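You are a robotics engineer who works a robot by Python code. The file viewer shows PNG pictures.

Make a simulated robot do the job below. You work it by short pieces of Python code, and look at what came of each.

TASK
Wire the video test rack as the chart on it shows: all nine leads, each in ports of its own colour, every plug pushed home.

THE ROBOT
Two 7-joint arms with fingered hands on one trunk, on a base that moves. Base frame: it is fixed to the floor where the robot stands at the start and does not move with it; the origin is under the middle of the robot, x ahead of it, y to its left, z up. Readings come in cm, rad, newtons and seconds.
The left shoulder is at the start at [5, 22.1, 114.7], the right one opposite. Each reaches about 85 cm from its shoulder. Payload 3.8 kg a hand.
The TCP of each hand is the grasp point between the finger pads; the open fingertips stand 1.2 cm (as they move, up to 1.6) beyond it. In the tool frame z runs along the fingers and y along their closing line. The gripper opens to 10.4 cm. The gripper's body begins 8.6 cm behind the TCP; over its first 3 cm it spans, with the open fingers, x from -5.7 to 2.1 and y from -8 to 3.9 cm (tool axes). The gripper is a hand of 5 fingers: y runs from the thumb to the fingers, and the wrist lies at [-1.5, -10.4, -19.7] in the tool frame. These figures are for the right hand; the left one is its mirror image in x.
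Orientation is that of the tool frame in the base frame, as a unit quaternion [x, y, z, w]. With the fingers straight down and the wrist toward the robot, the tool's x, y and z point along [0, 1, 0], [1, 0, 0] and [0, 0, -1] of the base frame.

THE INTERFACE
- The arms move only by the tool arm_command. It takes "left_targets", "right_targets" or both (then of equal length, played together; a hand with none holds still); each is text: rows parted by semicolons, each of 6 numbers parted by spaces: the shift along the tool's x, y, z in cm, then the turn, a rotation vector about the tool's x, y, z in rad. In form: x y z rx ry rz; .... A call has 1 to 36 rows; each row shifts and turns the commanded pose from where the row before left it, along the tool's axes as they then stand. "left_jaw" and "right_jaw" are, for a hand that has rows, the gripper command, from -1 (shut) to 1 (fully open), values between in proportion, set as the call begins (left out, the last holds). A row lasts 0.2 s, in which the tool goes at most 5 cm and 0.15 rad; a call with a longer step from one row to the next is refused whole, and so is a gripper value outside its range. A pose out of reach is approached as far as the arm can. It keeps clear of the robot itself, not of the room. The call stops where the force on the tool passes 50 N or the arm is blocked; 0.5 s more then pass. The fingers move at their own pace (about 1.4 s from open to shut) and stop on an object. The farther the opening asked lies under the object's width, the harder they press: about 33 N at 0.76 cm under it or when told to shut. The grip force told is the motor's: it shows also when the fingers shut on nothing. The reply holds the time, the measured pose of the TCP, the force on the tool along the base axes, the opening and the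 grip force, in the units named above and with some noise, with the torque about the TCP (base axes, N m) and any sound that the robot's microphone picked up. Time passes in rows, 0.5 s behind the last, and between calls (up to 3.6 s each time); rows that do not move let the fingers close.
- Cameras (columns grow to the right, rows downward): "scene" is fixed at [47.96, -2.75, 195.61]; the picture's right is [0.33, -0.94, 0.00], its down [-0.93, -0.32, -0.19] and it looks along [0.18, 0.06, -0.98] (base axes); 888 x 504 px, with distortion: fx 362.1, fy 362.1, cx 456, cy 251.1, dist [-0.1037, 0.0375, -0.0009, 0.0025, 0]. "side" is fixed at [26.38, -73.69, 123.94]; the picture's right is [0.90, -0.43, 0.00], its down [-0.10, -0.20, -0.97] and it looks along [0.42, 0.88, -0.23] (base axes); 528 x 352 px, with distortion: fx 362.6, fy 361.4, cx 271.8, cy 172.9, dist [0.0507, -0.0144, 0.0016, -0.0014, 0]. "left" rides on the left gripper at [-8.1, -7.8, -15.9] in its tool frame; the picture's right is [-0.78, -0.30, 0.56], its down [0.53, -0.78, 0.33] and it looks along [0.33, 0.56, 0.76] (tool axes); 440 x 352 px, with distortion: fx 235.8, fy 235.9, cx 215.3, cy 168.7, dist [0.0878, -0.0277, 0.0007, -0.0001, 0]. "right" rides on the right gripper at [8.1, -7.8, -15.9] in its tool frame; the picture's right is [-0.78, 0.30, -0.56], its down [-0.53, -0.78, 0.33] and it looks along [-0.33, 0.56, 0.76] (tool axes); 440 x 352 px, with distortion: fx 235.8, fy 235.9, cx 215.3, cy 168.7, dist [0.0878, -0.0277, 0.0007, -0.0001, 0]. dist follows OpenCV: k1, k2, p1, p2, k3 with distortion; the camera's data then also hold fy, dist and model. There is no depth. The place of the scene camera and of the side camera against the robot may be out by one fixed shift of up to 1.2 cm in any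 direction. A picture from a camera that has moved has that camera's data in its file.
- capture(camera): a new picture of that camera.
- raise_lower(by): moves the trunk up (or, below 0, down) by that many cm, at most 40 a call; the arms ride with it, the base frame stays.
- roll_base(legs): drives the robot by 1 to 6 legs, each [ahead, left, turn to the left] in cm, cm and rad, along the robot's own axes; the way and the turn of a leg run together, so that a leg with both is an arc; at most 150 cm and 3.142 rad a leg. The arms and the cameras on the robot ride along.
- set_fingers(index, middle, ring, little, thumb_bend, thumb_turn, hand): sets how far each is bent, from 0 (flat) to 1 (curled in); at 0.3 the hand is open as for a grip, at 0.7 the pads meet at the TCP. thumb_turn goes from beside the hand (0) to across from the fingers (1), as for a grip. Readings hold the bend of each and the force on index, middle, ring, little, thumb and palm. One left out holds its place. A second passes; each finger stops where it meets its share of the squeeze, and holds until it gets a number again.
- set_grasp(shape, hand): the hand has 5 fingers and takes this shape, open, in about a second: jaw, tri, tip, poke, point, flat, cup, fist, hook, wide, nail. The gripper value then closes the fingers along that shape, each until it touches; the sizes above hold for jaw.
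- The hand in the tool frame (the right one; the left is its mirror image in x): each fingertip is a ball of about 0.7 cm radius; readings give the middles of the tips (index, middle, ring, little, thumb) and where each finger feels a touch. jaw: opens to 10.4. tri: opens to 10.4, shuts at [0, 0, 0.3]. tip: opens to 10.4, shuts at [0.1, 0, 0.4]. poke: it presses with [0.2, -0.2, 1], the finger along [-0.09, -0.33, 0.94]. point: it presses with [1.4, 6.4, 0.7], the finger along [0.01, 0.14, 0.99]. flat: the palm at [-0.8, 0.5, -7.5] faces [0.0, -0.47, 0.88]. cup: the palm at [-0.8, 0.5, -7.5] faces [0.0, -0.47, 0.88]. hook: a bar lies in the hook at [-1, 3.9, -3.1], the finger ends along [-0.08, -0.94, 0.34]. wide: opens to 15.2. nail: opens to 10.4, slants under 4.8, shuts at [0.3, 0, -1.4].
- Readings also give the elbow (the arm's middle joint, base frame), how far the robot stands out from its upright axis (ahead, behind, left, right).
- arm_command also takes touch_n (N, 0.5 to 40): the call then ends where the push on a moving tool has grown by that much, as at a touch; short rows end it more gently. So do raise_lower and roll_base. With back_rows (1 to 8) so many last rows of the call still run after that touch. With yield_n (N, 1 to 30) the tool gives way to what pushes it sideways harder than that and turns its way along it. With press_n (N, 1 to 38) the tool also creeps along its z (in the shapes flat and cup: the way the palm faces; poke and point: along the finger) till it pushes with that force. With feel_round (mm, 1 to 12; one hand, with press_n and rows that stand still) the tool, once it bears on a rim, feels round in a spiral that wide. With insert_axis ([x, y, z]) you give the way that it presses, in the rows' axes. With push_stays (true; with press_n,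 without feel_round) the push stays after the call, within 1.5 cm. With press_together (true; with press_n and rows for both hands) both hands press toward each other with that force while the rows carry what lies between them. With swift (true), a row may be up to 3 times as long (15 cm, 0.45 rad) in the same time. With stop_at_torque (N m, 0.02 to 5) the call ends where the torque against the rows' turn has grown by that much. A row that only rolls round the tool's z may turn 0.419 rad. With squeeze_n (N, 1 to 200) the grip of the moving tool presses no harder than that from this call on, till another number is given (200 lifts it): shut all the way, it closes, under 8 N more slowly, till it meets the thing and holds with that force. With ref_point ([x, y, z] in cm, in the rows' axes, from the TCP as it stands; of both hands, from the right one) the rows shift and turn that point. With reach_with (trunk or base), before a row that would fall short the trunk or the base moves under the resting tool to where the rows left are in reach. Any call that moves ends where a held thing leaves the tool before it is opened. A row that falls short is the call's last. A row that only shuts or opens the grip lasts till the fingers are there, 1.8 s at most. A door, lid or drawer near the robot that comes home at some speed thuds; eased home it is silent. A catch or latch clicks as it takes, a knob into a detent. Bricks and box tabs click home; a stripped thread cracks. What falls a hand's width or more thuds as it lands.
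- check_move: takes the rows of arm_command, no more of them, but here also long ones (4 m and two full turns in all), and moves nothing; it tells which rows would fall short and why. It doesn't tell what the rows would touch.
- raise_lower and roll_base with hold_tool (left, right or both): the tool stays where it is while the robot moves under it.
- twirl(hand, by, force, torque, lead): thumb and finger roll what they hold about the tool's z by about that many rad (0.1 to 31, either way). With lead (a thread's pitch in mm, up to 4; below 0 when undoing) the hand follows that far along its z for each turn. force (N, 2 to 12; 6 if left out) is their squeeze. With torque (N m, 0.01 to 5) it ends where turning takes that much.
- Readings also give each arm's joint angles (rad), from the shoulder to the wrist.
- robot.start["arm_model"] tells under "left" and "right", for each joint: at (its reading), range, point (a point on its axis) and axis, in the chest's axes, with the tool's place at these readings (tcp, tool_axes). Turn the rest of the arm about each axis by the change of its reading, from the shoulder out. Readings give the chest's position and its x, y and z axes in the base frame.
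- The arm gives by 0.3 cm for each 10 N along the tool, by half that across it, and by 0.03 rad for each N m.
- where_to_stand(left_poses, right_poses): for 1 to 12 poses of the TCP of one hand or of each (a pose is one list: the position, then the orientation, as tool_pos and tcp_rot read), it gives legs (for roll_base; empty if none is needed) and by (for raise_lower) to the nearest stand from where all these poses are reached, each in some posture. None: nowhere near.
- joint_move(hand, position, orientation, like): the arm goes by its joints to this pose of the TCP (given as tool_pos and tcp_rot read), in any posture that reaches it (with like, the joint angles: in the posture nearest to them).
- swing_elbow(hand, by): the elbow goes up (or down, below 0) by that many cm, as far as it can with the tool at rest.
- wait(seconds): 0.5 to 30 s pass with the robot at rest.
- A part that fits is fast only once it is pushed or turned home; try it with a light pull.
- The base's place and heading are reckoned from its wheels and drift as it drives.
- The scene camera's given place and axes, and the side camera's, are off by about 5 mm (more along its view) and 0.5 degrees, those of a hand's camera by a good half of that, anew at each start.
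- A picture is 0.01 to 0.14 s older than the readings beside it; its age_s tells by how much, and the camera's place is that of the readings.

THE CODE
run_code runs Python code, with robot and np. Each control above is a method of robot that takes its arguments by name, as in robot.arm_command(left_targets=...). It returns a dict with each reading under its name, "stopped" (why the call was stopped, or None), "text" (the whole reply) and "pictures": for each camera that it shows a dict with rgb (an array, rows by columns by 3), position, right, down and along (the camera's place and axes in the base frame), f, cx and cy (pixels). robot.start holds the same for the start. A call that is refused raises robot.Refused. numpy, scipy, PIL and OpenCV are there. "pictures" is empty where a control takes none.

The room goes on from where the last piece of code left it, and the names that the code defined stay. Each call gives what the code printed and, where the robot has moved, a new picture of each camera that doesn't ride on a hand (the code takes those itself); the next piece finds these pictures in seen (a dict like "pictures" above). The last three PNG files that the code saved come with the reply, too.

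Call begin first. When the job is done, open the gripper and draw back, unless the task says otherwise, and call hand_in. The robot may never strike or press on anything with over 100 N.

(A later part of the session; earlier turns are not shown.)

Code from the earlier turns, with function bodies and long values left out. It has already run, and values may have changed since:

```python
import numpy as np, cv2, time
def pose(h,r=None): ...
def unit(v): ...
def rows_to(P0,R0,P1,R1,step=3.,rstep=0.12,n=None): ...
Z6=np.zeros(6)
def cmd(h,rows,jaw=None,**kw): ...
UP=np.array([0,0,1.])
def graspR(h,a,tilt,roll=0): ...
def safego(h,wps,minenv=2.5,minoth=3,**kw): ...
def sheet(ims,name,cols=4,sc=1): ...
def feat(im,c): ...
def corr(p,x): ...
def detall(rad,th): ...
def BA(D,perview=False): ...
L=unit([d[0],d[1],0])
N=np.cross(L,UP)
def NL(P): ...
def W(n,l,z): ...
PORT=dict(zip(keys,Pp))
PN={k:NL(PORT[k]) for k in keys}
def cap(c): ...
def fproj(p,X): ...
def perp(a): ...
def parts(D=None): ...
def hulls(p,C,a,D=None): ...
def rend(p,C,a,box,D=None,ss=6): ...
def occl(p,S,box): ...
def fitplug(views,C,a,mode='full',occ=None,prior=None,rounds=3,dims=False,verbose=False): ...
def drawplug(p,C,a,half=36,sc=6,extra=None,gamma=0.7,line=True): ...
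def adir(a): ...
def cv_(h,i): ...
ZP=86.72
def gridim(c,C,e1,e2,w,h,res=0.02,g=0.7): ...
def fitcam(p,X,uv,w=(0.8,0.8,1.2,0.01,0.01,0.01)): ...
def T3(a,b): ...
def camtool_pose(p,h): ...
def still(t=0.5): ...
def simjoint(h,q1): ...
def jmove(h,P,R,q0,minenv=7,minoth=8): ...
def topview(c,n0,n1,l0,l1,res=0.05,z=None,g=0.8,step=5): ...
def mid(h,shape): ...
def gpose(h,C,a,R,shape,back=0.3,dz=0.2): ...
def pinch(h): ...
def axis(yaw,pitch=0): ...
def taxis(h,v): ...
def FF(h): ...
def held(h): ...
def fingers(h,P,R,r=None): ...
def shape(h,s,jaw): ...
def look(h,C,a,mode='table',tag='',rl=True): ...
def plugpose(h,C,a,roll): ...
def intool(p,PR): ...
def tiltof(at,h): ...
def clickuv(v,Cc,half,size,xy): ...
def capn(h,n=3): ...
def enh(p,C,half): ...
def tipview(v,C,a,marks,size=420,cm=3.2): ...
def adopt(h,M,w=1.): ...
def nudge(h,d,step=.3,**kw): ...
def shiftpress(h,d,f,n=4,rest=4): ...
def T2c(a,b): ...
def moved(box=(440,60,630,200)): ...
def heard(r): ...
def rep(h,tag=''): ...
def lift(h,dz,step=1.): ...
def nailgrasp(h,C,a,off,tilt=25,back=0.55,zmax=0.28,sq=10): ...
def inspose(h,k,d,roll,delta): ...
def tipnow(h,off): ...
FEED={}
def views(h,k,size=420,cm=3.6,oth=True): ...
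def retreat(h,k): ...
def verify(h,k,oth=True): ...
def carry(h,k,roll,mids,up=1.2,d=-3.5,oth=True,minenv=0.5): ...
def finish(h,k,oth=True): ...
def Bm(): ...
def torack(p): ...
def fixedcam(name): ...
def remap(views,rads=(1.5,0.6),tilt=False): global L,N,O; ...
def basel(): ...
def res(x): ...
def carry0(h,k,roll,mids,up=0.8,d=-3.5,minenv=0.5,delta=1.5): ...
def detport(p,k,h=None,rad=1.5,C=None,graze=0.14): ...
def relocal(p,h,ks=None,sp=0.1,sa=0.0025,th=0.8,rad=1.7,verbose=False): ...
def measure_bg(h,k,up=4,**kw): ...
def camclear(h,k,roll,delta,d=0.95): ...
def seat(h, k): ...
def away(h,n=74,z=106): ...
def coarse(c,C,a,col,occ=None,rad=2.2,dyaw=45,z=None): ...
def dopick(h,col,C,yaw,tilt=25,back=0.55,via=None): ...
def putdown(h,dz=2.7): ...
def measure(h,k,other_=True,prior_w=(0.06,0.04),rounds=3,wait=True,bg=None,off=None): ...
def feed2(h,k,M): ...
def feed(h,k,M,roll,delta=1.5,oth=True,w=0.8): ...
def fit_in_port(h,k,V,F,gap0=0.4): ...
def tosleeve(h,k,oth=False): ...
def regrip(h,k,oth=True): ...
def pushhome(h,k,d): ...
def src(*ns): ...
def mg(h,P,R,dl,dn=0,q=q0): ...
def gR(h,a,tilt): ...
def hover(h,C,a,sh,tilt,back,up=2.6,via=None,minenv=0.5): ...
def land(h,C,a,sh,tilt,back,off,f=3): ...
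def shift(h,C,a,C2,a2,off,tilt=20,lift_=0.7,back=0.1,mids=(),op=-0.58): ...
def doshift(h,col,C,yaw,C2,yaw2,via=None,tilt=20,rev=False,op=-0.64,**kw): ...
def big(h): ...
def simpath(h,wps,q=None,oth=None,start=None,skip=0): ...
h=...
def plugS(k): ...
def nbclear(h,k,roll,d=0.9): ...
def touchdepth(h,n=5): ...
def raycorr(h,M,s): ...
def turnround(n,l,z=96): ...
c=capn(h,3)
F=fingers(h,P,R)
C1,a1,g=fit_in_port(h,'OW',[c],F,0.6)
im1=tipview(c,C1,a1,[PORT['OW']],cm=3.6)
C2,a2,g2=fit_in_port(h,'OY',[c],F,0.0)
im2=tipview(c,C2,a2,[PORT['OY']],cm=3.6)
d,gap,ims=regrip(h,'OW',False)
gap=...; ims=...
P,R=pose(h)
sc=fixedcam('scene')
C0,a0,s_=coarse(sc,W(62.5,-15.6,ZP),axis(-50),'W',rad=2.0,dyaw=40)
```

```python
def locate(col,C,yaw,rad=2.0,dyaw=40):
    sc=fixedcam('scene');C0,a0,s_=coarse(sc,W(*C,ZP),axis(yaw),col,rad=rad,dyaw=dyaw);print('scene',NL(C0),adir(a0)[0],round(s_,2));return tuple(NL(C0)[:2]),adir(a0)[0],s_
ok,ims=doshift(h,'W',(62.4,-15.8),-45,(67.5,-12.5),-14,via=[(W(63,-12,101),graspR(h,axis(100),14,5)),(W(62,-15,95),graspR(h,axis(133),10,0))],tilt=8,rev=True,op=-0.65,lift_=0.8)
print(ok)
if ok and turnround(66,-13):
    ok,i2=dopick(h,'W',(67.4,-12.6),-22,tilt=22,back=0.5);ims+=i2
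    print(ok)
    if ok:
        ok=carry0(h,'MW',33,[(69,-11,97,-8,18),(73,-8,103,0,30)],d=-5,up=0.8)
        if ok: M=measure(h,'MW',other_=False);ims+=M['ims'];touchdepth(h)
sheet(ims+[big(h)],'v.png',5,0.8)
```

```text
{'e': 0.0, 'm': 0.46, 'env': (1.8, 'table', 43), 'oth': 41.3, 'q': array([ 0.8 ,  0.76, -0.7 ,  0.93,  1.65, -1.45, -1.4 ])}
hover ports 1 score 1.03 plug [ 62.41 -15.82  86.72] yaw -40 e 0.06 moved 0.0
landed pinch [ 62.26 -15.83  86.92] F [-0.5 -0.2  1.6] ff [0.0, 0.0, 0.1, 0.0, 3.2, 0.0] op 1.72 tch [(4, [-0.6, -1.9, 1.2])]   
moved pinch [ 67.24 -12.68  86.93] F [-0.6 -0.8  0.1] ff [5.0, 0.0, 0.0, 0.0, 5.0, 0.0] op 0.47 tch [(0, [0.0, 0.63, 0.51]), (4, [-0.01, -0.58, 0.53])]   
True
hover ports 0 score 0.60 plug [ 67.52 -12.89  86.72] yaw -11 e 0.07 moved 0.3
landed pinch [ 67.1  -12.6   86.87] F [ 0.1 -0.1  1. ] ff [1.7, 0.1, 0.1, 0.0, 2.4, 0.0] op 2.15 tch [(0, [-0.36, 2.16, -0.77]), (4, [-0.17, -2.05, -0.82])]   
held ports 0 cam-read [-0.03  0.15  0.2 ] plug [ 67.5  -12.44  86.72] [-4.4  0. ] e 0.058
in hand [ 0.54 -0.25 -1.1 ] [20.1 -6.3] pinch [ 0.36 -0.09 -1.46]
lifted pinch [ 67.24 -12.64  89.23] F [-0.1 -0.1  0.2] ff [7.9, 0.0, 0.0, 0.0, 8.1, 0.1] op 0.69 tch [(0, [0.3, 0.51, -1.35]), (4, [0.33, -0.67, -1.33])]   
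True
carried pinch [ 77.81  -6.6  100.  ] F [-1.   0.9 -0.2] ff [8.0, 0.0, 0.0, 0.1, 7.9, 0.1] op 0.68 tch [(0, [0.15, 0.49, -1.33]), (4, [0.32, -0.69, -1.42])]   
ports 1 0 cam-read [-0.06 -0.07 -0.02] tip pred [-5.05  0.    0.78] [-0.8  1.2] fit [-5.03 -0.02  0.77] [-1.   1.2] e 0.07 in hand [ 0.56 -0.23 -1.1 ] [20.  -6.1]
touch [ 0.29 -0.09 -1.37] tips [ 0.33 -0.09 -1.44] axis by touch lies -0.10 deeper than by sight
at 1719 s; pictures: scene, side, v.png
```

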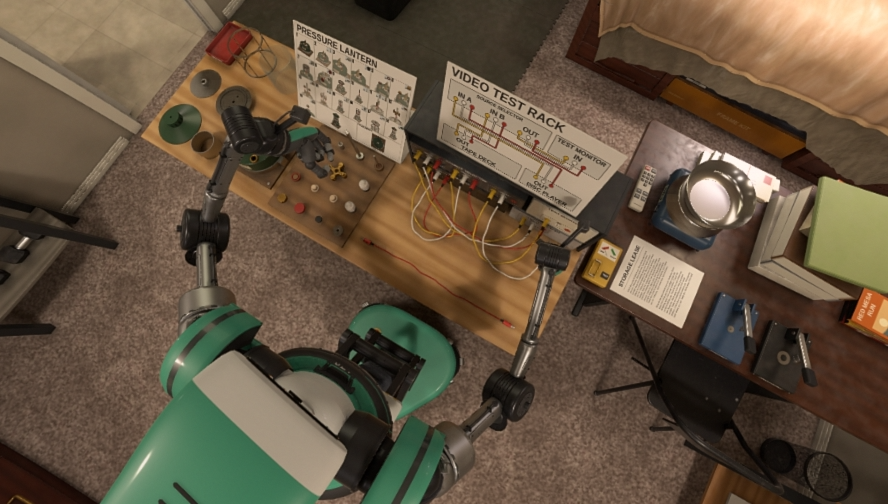

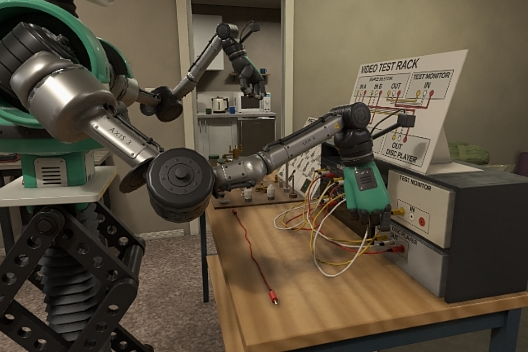

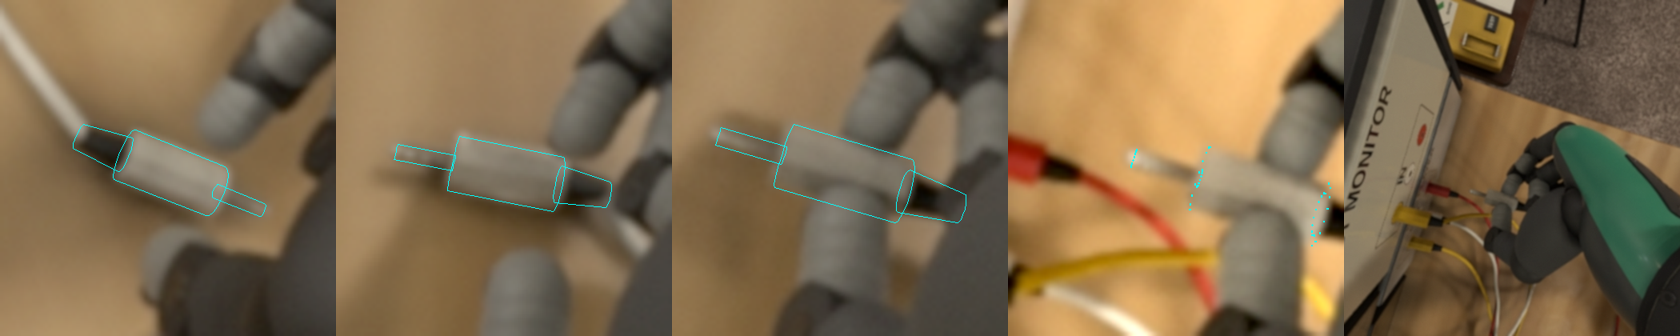

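```python
raycorr(h,M,-0.06)
ok,ims=feed(h,'MW',M,33,w=0.6,oth=False)
print(ok)
if ok: ims+=finish(h,'MW',oth=False)
sheet(ims+[big(h)],'v.png',4,1)
```

```text
delta 1.5 0.81
ports 0 0 cam-read [-0.16 -0.    0.07] tip pred [-1.89  0.04  0.08] [-0.9  1.3] fit [-1.87  0.02  0.08] [-1.3  1.2] e 0.09 in hand [ 0.59 -0.26 -1.14] [19.8 -5.8]
fed [-0.19 -0.07 -0.11] pinch [82.74 -6.69 99.  ] F [-2.5 -0.9  1.1] ff [8.3, 0.1, 0.0, 0.0, 8.0, 0.0] op 0.68 tch [(0, [0.35, 0.58, -1.35]), (4, [0.24, -0.74, -1.33])]  STOP stopped in row 13 (right hand): the force on the tool changed by as much as 
False
at 1725 s; pictures: scene, side, v.png
```

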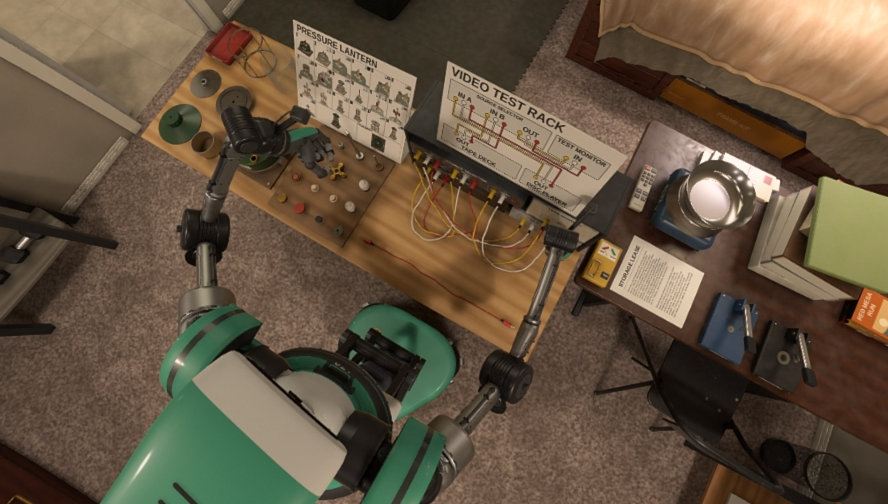

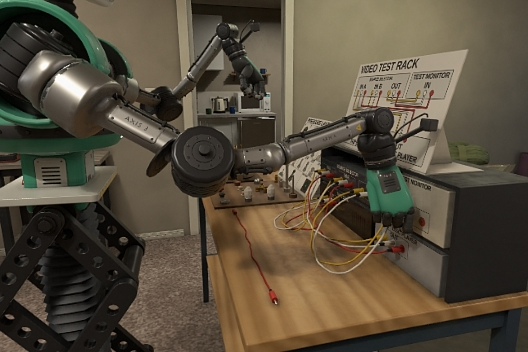

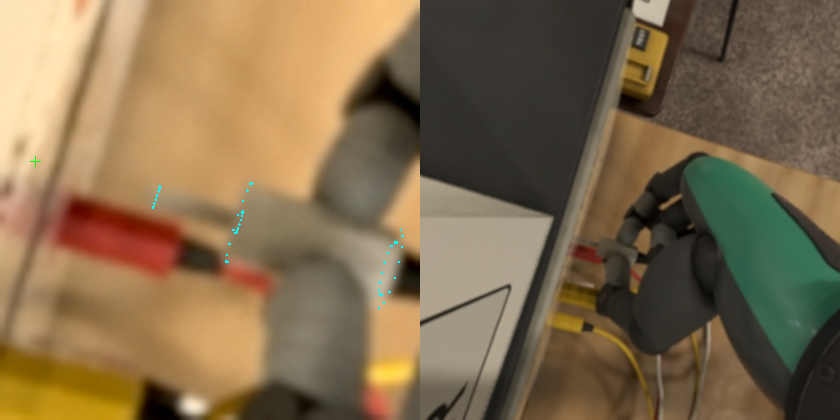

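```python
nudge(h,[-0.6,0,0],step=0.3,rest=2);still()
c=capn(h,4)
P,R=camtool_pose(c,h);F=fingers(h,P,R)
C2,a2,g2=fit_in_port(h,'MY',[c],F,0.0);im2=tipview(c,C2,a2,[PORT['MY']],cm=3.6)
M=measure(h,'MW',other_=False,off=np.zeros(3))
sheet(M['ims']+[im2],'v.png',2,1.3)
print(NL(pose(h)[0]+pose(h)[1]@pinch(h)))
```

```text
MY gap -0.12 [-0.4  1.4] side [ 0.04 -0.02] e 0.09
ports 0 0 cam-read [-0.04  0.15  0.15] tip pred [-0.54  0.06 -0.05] [-1.3  1.2] fit [-0.57  0.05 -0.05] [-2.   1.1] e 0.09 in hand [ 0.55 -0.28 -1.15] [19.6 -5.3]
[82.28 -6.71 98.97]
at 1727 s; pictures: scene, side, v.png
```

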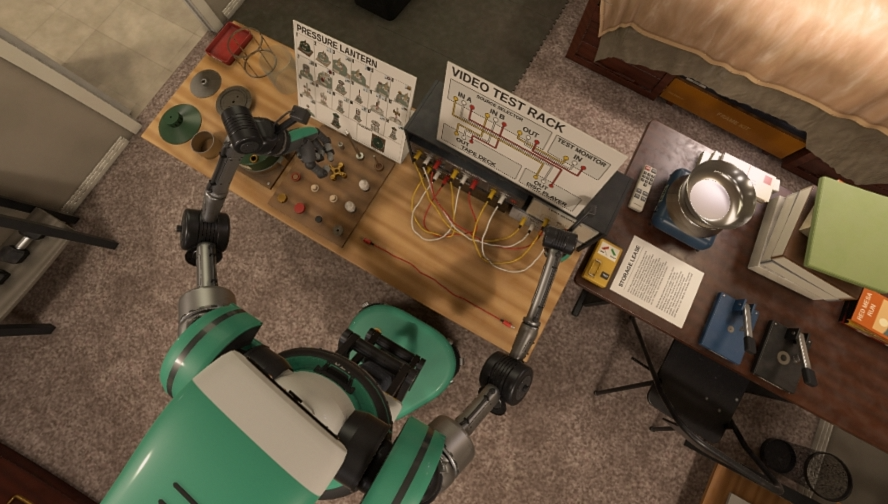

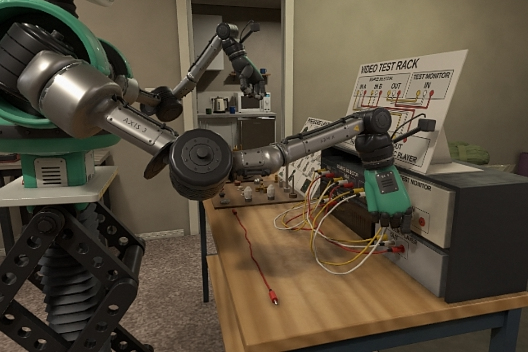

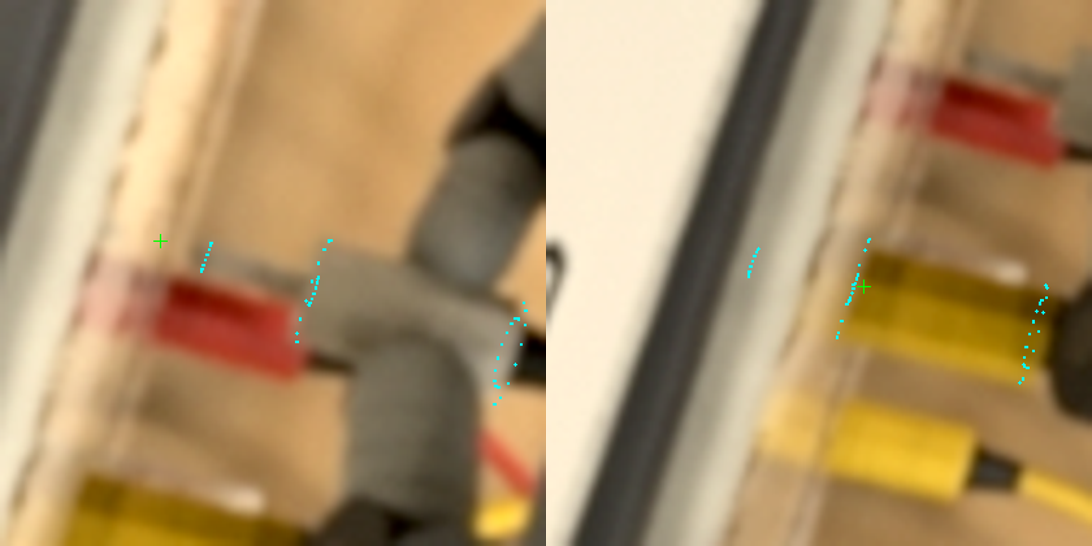

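```python
adopt(h,M,0.5);FEED['off']=np.array([0,0,0.])-N*0.1
def probe(h,k,dl,dz):
    R=pose(h)[1]
    rows=rows_to(np.zeros(3),R,L*dl+UP*dz,R,0.3)+[Z6]*2+rows_to(np.zeros(3),R,N*1.5,R,0.1)
    r=cmd(h,rows,touch_n=3.5);tp=tipnow(h,FEED['off'])-PN[k];rep(h,'fed %s'%tp);print(NL(np.array(r[h+'_ft_force'])));return tp
tp=probe(h,'MW',0.0,0.24)
```

```text
fed [0.26 0.1  0.08] pinch [83.15 -6.52 99.25] F [-1.5 -0.1 -0.2] ff [8.2, 0.1, 0.0, 0.1, 8.5, 0.0] op 0.68 tch [(0, [0.33, 0.5, -1.36]), (4, [0.4, -0.64, -1.29])]  STOP stopped in row 16 (right hand): the force on the tool changed by as much as 
[-1.16  0.3  -0.2 ]
at 1730 s; pictures: scene, side
```

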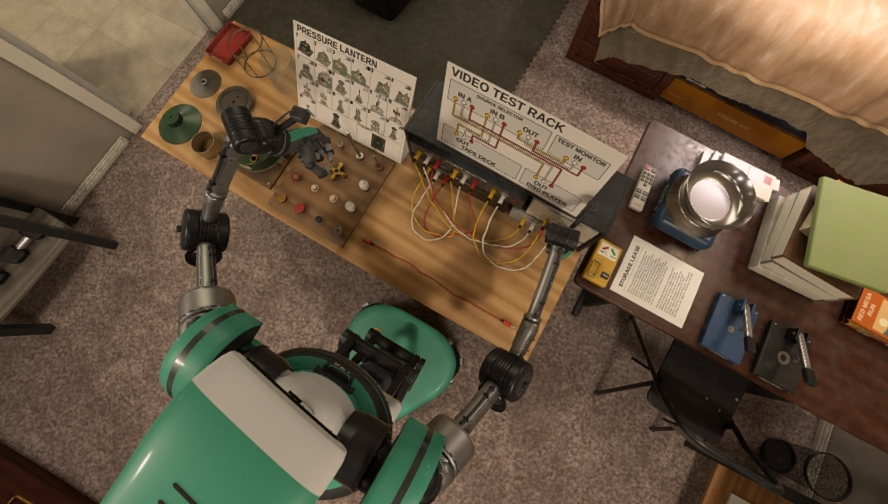

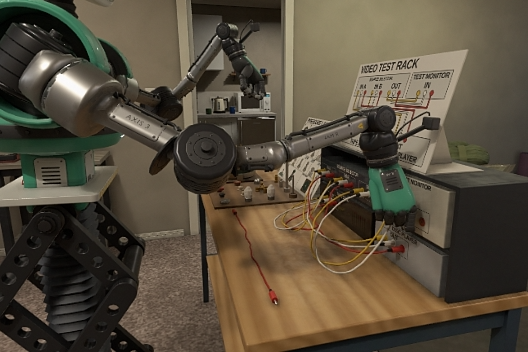

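```python
ok=seat(h,'MW');print(ok)
ims=[]
if ok: ims=finish(h,'MW',oth=False)
sheet(ims+[big(h)],'v.png',4,1)
```

```text
seat [ 0.76 -0.14  0.12] pinch [83.49 -6.73 99.3 ] F [-6.6  0.  -0.1] ff [8.5, 0.0, 0.0, 0.0, 8.4, 0.1] op 0.68 tch [(0, [0.37, 0.53, -1.37]), (4, [0.38, -0.68, -1.31])]   
True
MW gap 0.52 [-0.3  1.5] side [ 0.04 -0.04] e 0.10
ports 0 to sleeve [ 0.07  0.4  -0.33] along u -0.48
shut pinch [82.23 -6.27 99.08] F [-1.1 -0.1 -0. ] ff [8.4, 0.0, 0.1, 0.0, 7.3, 0.0] op 0.16 tch [(0, [0.54, 0.19, -1.46]), (4, [0.42, -0.52, -1.57])]   
touch beyond the tips -0.10
BAD HOLD
no snap
at 1743 s; pictures: scene, side, v.png
```

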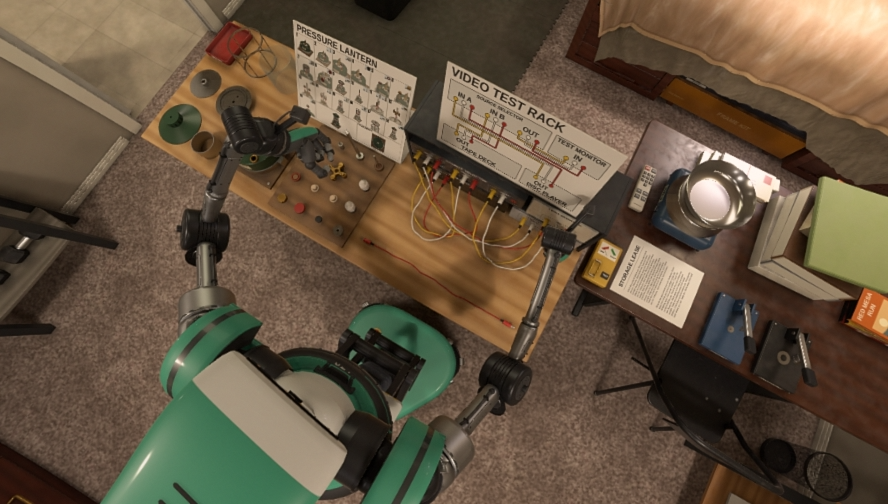

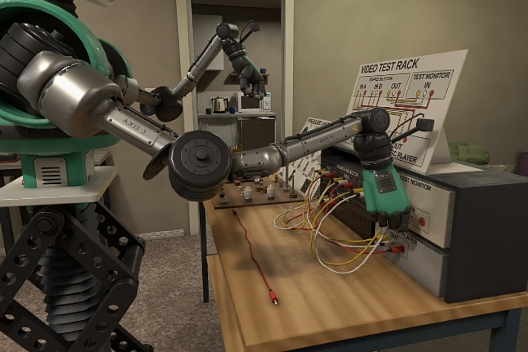

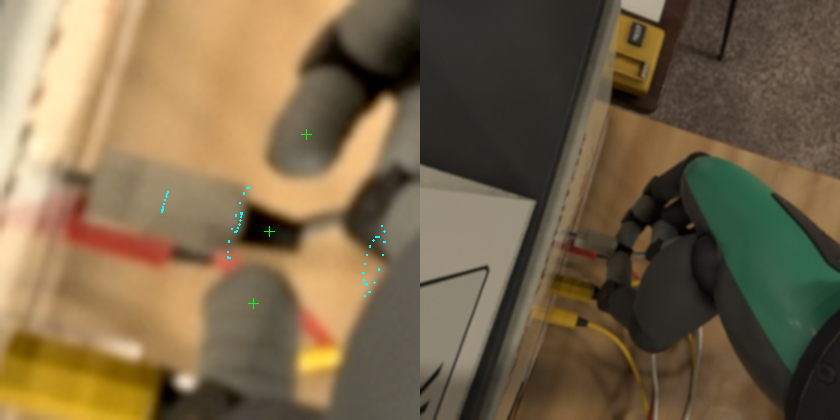

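```python
cmd(h,[Z6]*3,jaw=-0.68,squeeze_n=200)
P,R=pose(h);u=unit(-R[:,2]-N*(-R[:,2]@N))
sn=pushhome(h,'MW',NL(u*0.17));print('SNAP' if sn else 'no snap')
ims=[]
if sn: retreat(h,'MW');gap,ims=verify(h,'MW',False)
sheet(ims+[big(h)],'v.png',4,1)
```

```text
shut pinch [82.32 -6.26 99.02] F [-0.6 -0.3 -0.1] ff [2.2, 0.1, 0.1, 0.0, 0.8, 0.0] op 1.08 tch [(0, [0.61, 0.76, -1.38]), (4, [0.59, -0.42, -1.57])]   
no snap
at 1747 s; pictures: scene, side, v.png
```

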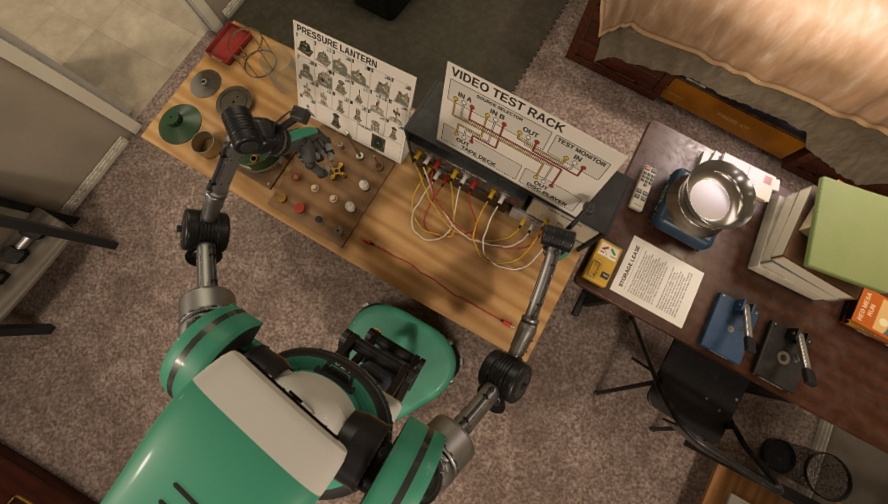

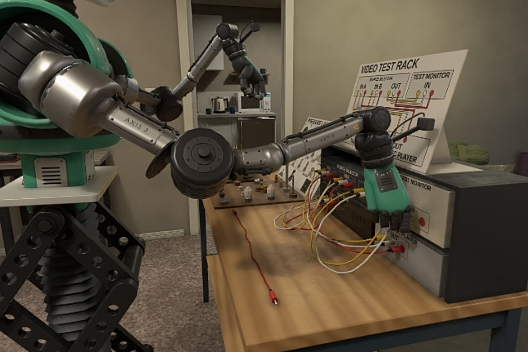

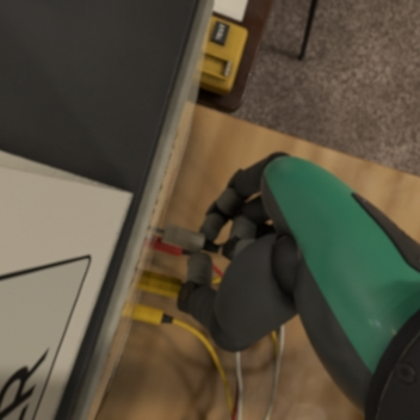

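```python
cmd(h,[Z6]*3,jaw=-0.66,squeeze_n=200)
nudge(h,[-0.35,0,0],rest=1)
d,gap,ims=tosleeve(h,'MW')
P,R=pose(h);u=unit(-R[:,2]-N*(-R[:,2]@N))
d=d+NL(u*0.12);d[0]=min(d[0],82.05-NL(P+R@pinch(h))[0]);print(d)
if 0.1<gap<0.8 and np.abs(d).max()<0.7:
    sn=pushhome(h,'MW',d);print('SNAP' if sn else 'no snap')
    if sn: retreat(h,'MW');gap,i2=verify(h,'MW',False);ims+=i2
sheet(ims+[big(h)],'v.png',4,1)
```

```text
MW gap 0.62 [-0.3  1.5] side [ 0.11 -0.03] e 0.11
ports 0 to sleeve [-0.12 -0.44 -0.15] along u 0.09
[-0.12 -0.08 -0.05]
shut pinch [82.   -6.16 99.07] F [-0.4 -0.3 -0. ] ff [5.6, 0.0, 0.1, 0.0, 5.5, 0.1] op 0.24 tch [(0, [0.5, 0.51, -1.64]), (4, [0.42, -0.17, -1.69])]   
touch beyond the tips -0.14
BAD HOLD
no snap
at 1752 s; pictures: scene, side, v.png
```

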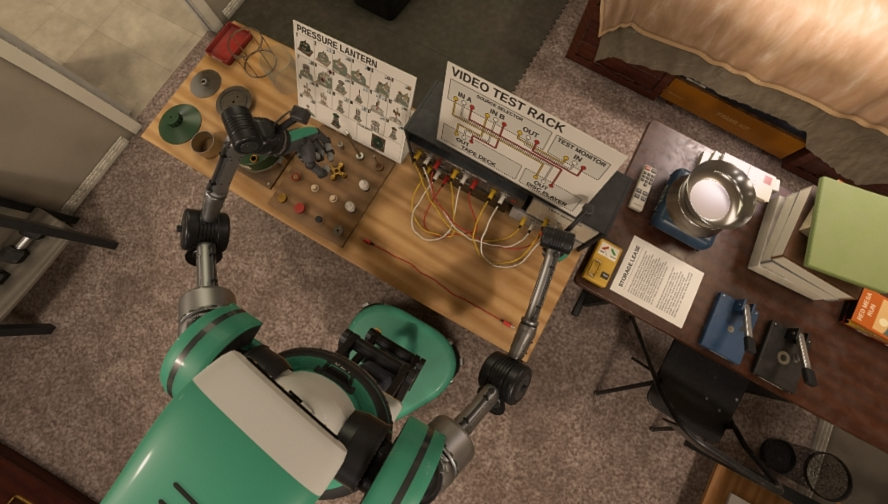

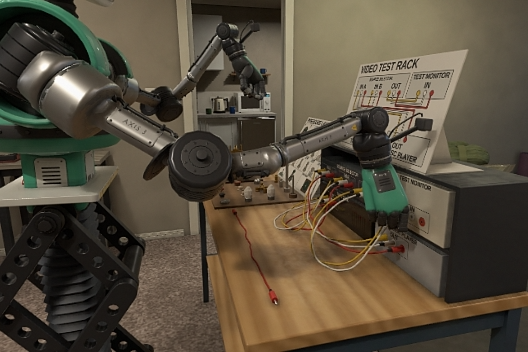

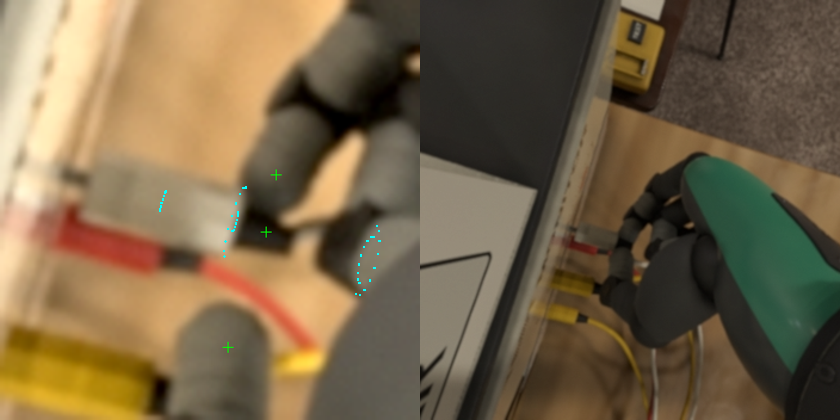

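```python
def NV(v): v=np.array(v,float);return np.array([v@N,v@L,v[2]])
cmd(h,[Z6]*3,jaw=-0.66,squeeze_n=200)
nudge(h,[-0.1,-0.3,0.1],rest=1)
d,gap,ims=tosleeve(h,'MW')
P,R=pose(h);u=unit(-R[:,2]-N*(-R[:,2]@N))
d=d+NV(u*0.14);print(d)
if 0.1<gap<0.8 and np.abs(d).max()<0.7:
    sn=pushhome(h,'MW',d);print('SNAP' if sn else 'no snap')
    if sn: retreat(h,'MW');gap,i2=verify(h,'MW',False);ims+=i2
sheet(ims+[big(h)],'v.png',4,1)
```

```text
MW gap 0.71 [-0.4  1.4] side [ 0.12 -0.03] e 0.12
ports 0 to sleeve [ 0.17  0.13 -0.23] along u -0.27
[ 0.17  0.06 -0.11]
shut pinch [82.13 -6.39 99.22] F [-0.8 -0.2 -0. ] ff [10.8, 0.1, 0.0, 0.0, 7.2, 0.0] op 0.27 tch [(0, [0.79, 0.16, -1.33]), (4, [0.47, -0.45, -1.51])]   
touch beyond the tips 0.10
press14 pinch [82.24 -6.61 99.14] F [-8.6 -1.  -0.1] ff [16.1, 0.1, 0.1, 0.0, 7.7, 0.0] op 0.27 tch [(0, [0.79, 0.34, -1.28]), (4, [0.38, -0.51, -1.47])]   
press19 pinch [82.81 -6.57 99.02] F [-11.5  -1.   -0.1] ff [18.3, 0.1, 0.0, 0.0, 8.0, 0.0] op 0.25 tch [(0, [0.76, 0.3, -1.27]), (4, [0.31, -0.5, -1.52])]   HEARD snap
SNAP
right at [ 78.44 -19.76 100.67] err [0.59 0.11 0.46] ang 0.008 F [-0.3, 0.3, -0.2] q [ 0.89  0.41 -0.4   1.2   0.43 -1.72  2.03]
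MW gap 0.11 [-0.9  1.3] side [0.17 0.  ] e 0.12
at 1767 s; pictures: scene, side, v.png
```

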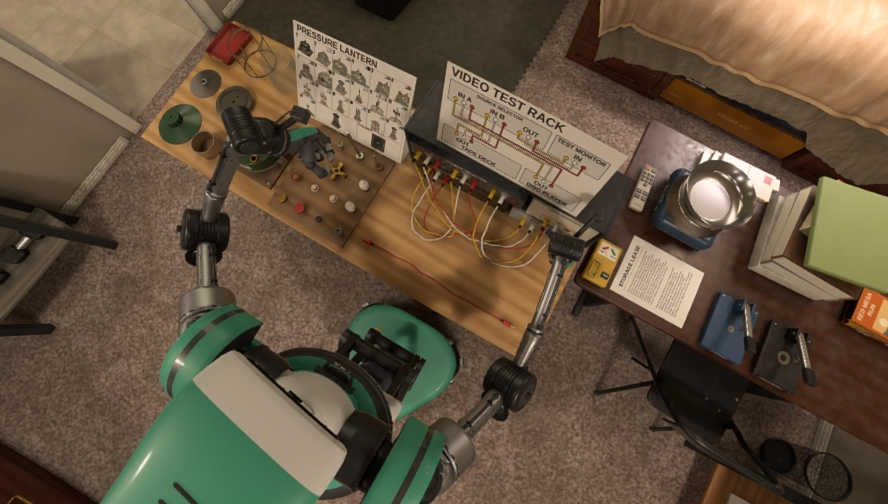

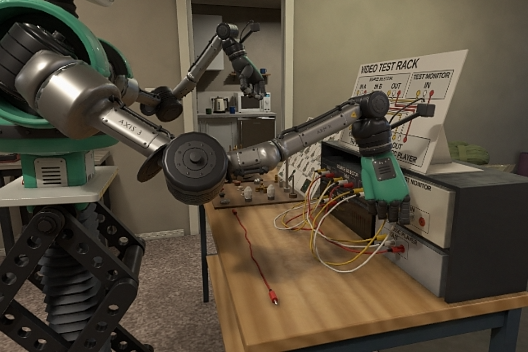

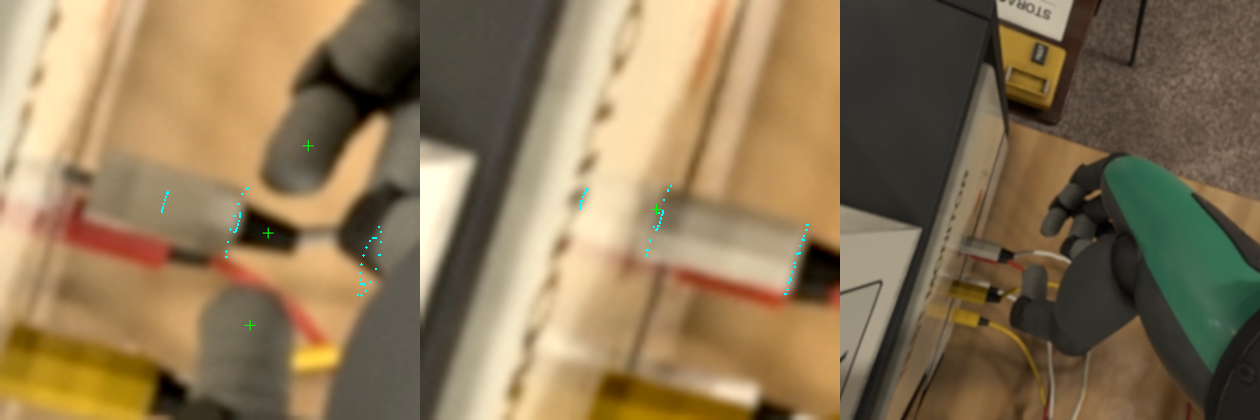

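```python
P,R=pose(h)
r=safego(h,[(P-N*3+UP*2.5-L*1,R),(W(68,-13,105),graspR(h,axis(45),20,12))],quiet=True,minenv=0.3)
ok,ims=doshift(h,'R',(55.4,-8.4),-90,(65.5,-12.5),-14,via=[(W(59,-11,101),graspR(h,axis(80),12,3)),(W(56,-8,95),graspR(h,axis(88),10,0))],tilt=8,rev=True,op=-0.64,lift_=0.8,mids=[(57.5,-13,-75,0.8),(61.5,-13.5,-45,0.8)])
print(ok)
sheet(ims+[big(h)],'v.png',3,1)
sc=fixedcam('scene')
topview(sc,45,92,-22,48,0.06).save('top.png')
```

```text
{'e': 0.0, 'm': 0.23, 'env': (1.8, 'table', 43), 'oth': 47.5, 'q': array([ 0.7 ,  0.81, -0.63,  1.08,  1.65, -1.44, -1.36])}
hover ports 0 score 1.04 plug [55.44 -8.42 86.72] yaw -91 e 0.08 moved 0.0
landed pinch [55.32 -8.42 86.84] F [-0.1 -0.2  1.6] ff [0.0, 0.0, 0.1, 0.0, 3.0, 0.0] op 1.81 tch [(4, [-0.61, -1.82, 1.07])]   
moved pinch [ 65.24 -12.49  87.01] F [-0.1 -0.2  0. ] ff [4.4, 0.1, 0.0, 0.1, 4.4, 0.0] op 0.49 tch [(0, [0.03, 0.61, 0.54]), (4, [-0.06, -0.62, 0.52])]   
True
at 1790 s; pictures: scene, side, v.png, top.png
```

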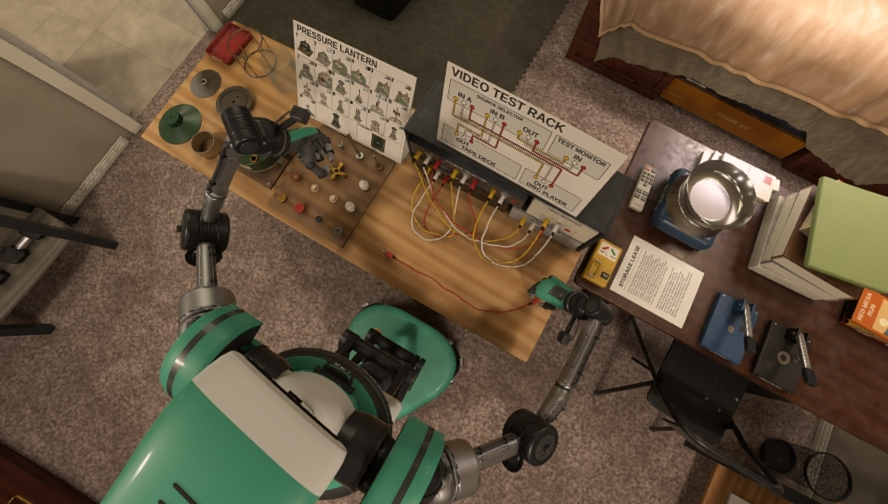

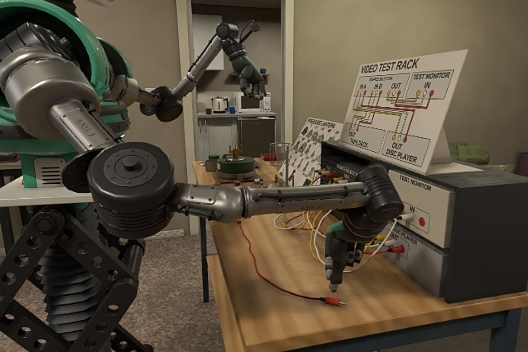

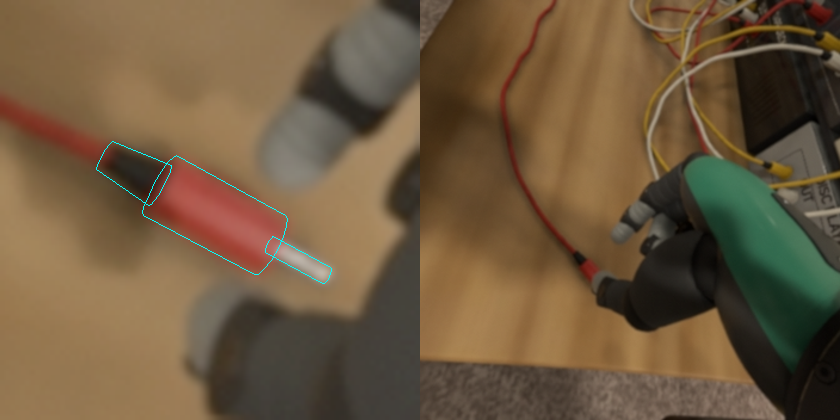

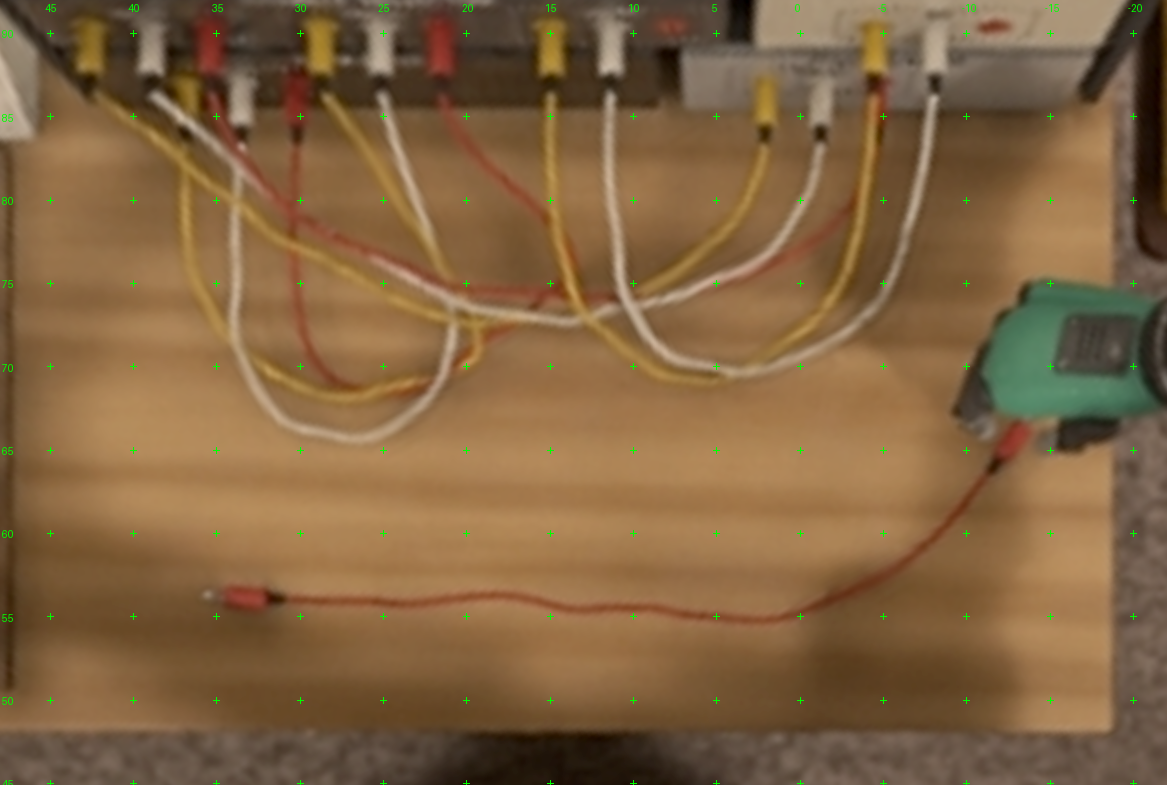

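```python
ims=[]
if turnround(64,-13):
    ok,ims=dopick(h,'R',(65.5,-12.8),-33,tilt=22,back=0.5)
    print(ok)
    if ok:
        ok=carry0(h,'MR',33,[(68,-13,97,-15,18),(73,-11,103,0,30)],d=-5,up=0.8)
        if ok: M=measure(h,'MR',other_=False);ims+=M['ims'];dd,u=touchdepth(h)
sheet(ims+[big(h)],'v.png',4,1)
```

```text
hover ports 0 score 1.02 plug [ 65.68 -12.61  86.72] yaw -38 e 0.11 moved 0.3
landed pinch [ 65.29 -12.2   86.75] F [-0.2  0.1  1.4] ff [1.8, 0.0, 0.0, 0.0, 1.5, 0.0] op 2.13 tch [(0, [-0.31, 2.06, -0.77]), (4, [-0.12, -2.04, -0.69])]   
held ports 0 cam-read [0.1  0.01 0.15] plug [ 66.01 -12.36  86.72] [-35.37   0.  ] e 0.133
in hand [ 0.83 -0.22 -1.04] [19.9 -1.7] pinch [ 0.38 -0.12 -1.44]
lifted pinch [ 65.6  -12.24  89.12] F [ 0.3 -0.5  0.1] ff [8.1, 0.1, 0.0, 0.0, 7.9, 0.0] op 0.71 tch [(0, [0.35, 0.48, -1.4]), (4, [0.18, -0.71, -1.39])]   
True
carried pinch [77.55 -9.87 99.95] F [-0.1  0.5 -0.7] ff [7.9, 0.0, 0.0, 0.0, 7.7, 0.0] op 0.68 tch [(0, [0.34, 0.48, -1.28]), (4, [0.28, -0.7, -1.33])]   
ports 1 0 cam-read [-0.23 -0.12  0.04] tip pred [-5.19 -0.12  0.81] [-0.6  1.4] fit [-5.21 -0.1   0.81] [-1.6  1.2] e 0.07 in hand [ 0.8  -0.28 -1.03] [19.5 -0.9]
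touch [ 0.32 -0.1  -1.35] tips [ 0.36 -0.1  -1.39] axis by touch lies -0.07 deeper than by sight
at 1818 s; pictures: scene, side, v.png
```

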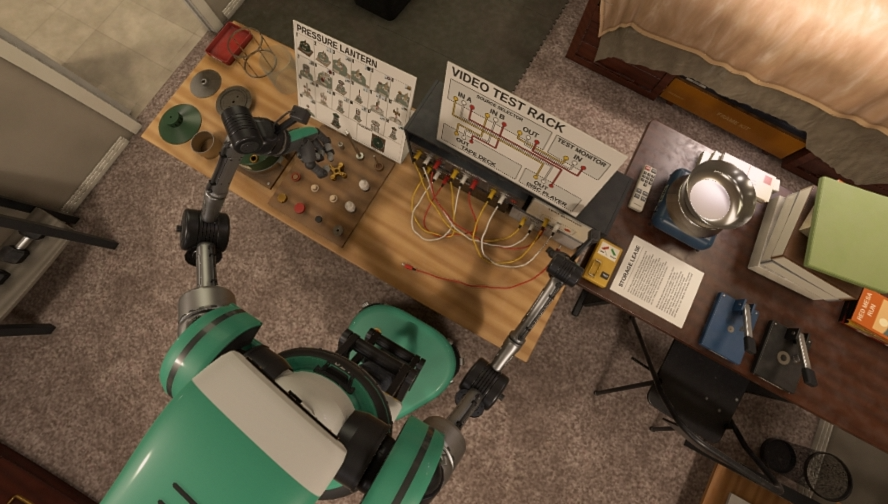

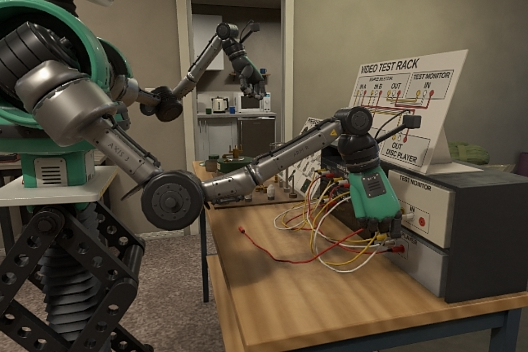

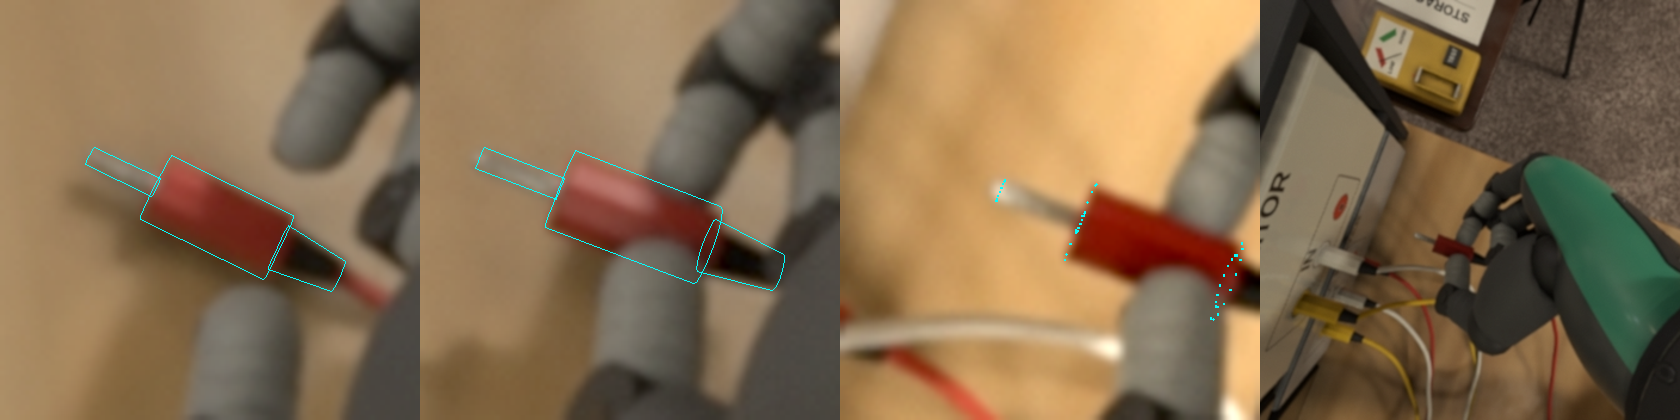

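```python
ok,ims=feed(h,'MR',M,33,w=0.6,oth=False)
print(ok)
if ok: ims+=finish(h,'MR',oth=False)
sheet(ims+[big(h)],'v.png',4,1)
```

```text
delta 1.5 11.9
ports 1 0 cam-read [-0.26 -0.16  0.19] tip pred [-2.07 -0.05  0.09] [-1.2  1.1] fit [-2.07 -0.04  0.09] [-1.4  1. ] e 0.05 in hand [ 0.81 -0.28 -1.03] [19.5 -0.9]
fed [ 0.08 -0.16  0.07] pinch [82.84 -9.81 99.02] F [-1.9 -0.2 -0.2] ff [8.1, 0.1, 0.0, 0.1, 8.0, 0.0] op 0.67 tch [(0, [0.28, 0.5, -1.38]), (4, [0.28, -0.74, -1.39])]  STOP stopped in row 16 (right hand): the force on the tool changed by as much as 
False
at 1824 s; pictures: scene, side, v.png
```

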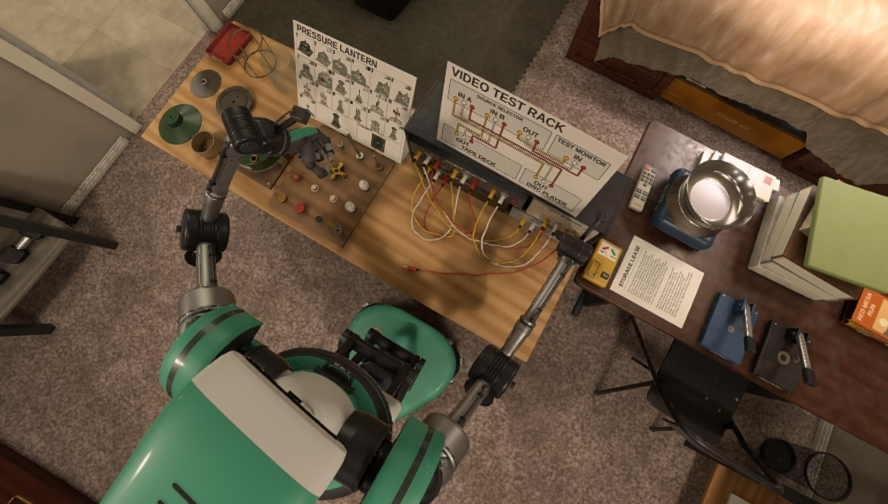

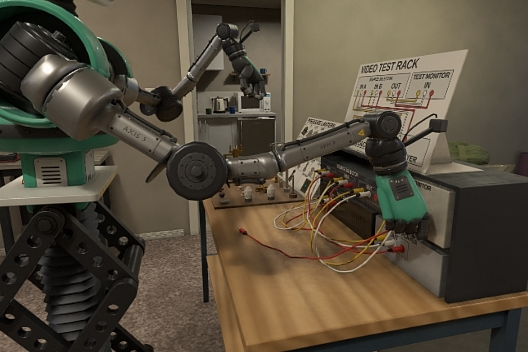

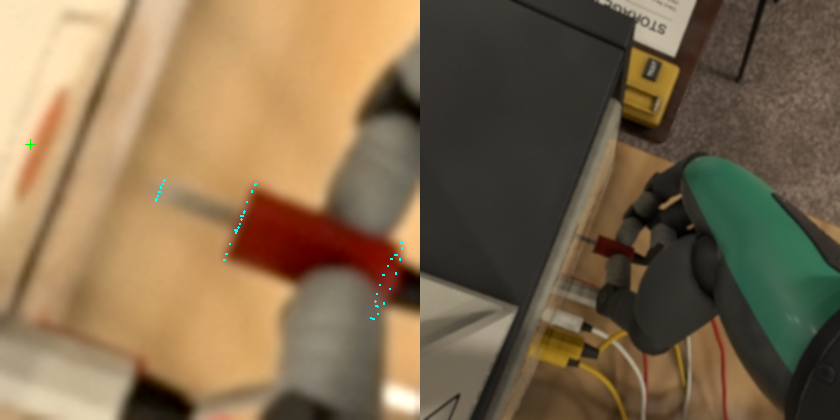

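```python
FEED['off']=FEED['off']*0.5
n0=NL(pose(h)[0])[0]
ok=seat(h,'MR');print(ok,'advanced %.2f'%(NL(pose(h)[0])[0]-n0))
c=capn(h,3);c['position']=c['position']+FEED['off']*0.5
P,R=camtool_pose(c,h);F=fingers(h,P,R)
C1,a1,g=fit_in_port(h,'MR',[c],F,0.6);im1=tipview(c,C1,a1,[PORT['MR']],cm=3.6)
C2,a2,g2=fit_in_port(h,'MW',[c],F,0.0);im2=tipview(c,C2,a2,[PORT['MW']],cm=3.6)
C2,a2,g2=fit_in_port(h,'MY',[c],F,0.0);im3=tipview(c,C2,a2,[PORT['MY']],cm=3.6)
sheet([im1,im2,im3],'v.png',3,1.1)
```

```text
seat [ 0.81 -0.13  0.03] pinch [83.43 -9.86 99.09] F [-6.9 -0.   0. ] ff [8.4, 0.0, 0.0, 0.0, 8.8, 0.1] op 0.67 tch [(0, [0.24, 0.53, -1.35]), (4, [0.27, -0.67, -1.37])]   
True advanced 0.59
MR gap 0.67 [0.9 1.6] side [ 0.06 -0.04] e 0.10
MW gap 0.42 [-1.3  1.1] side [-0.04 -0.05] e 0.08
MY gap 0.14 [4.6 3.8] side [0.25 0.1 ] e 0.22
at 1829 s; pictures: scene, side, v.png
```

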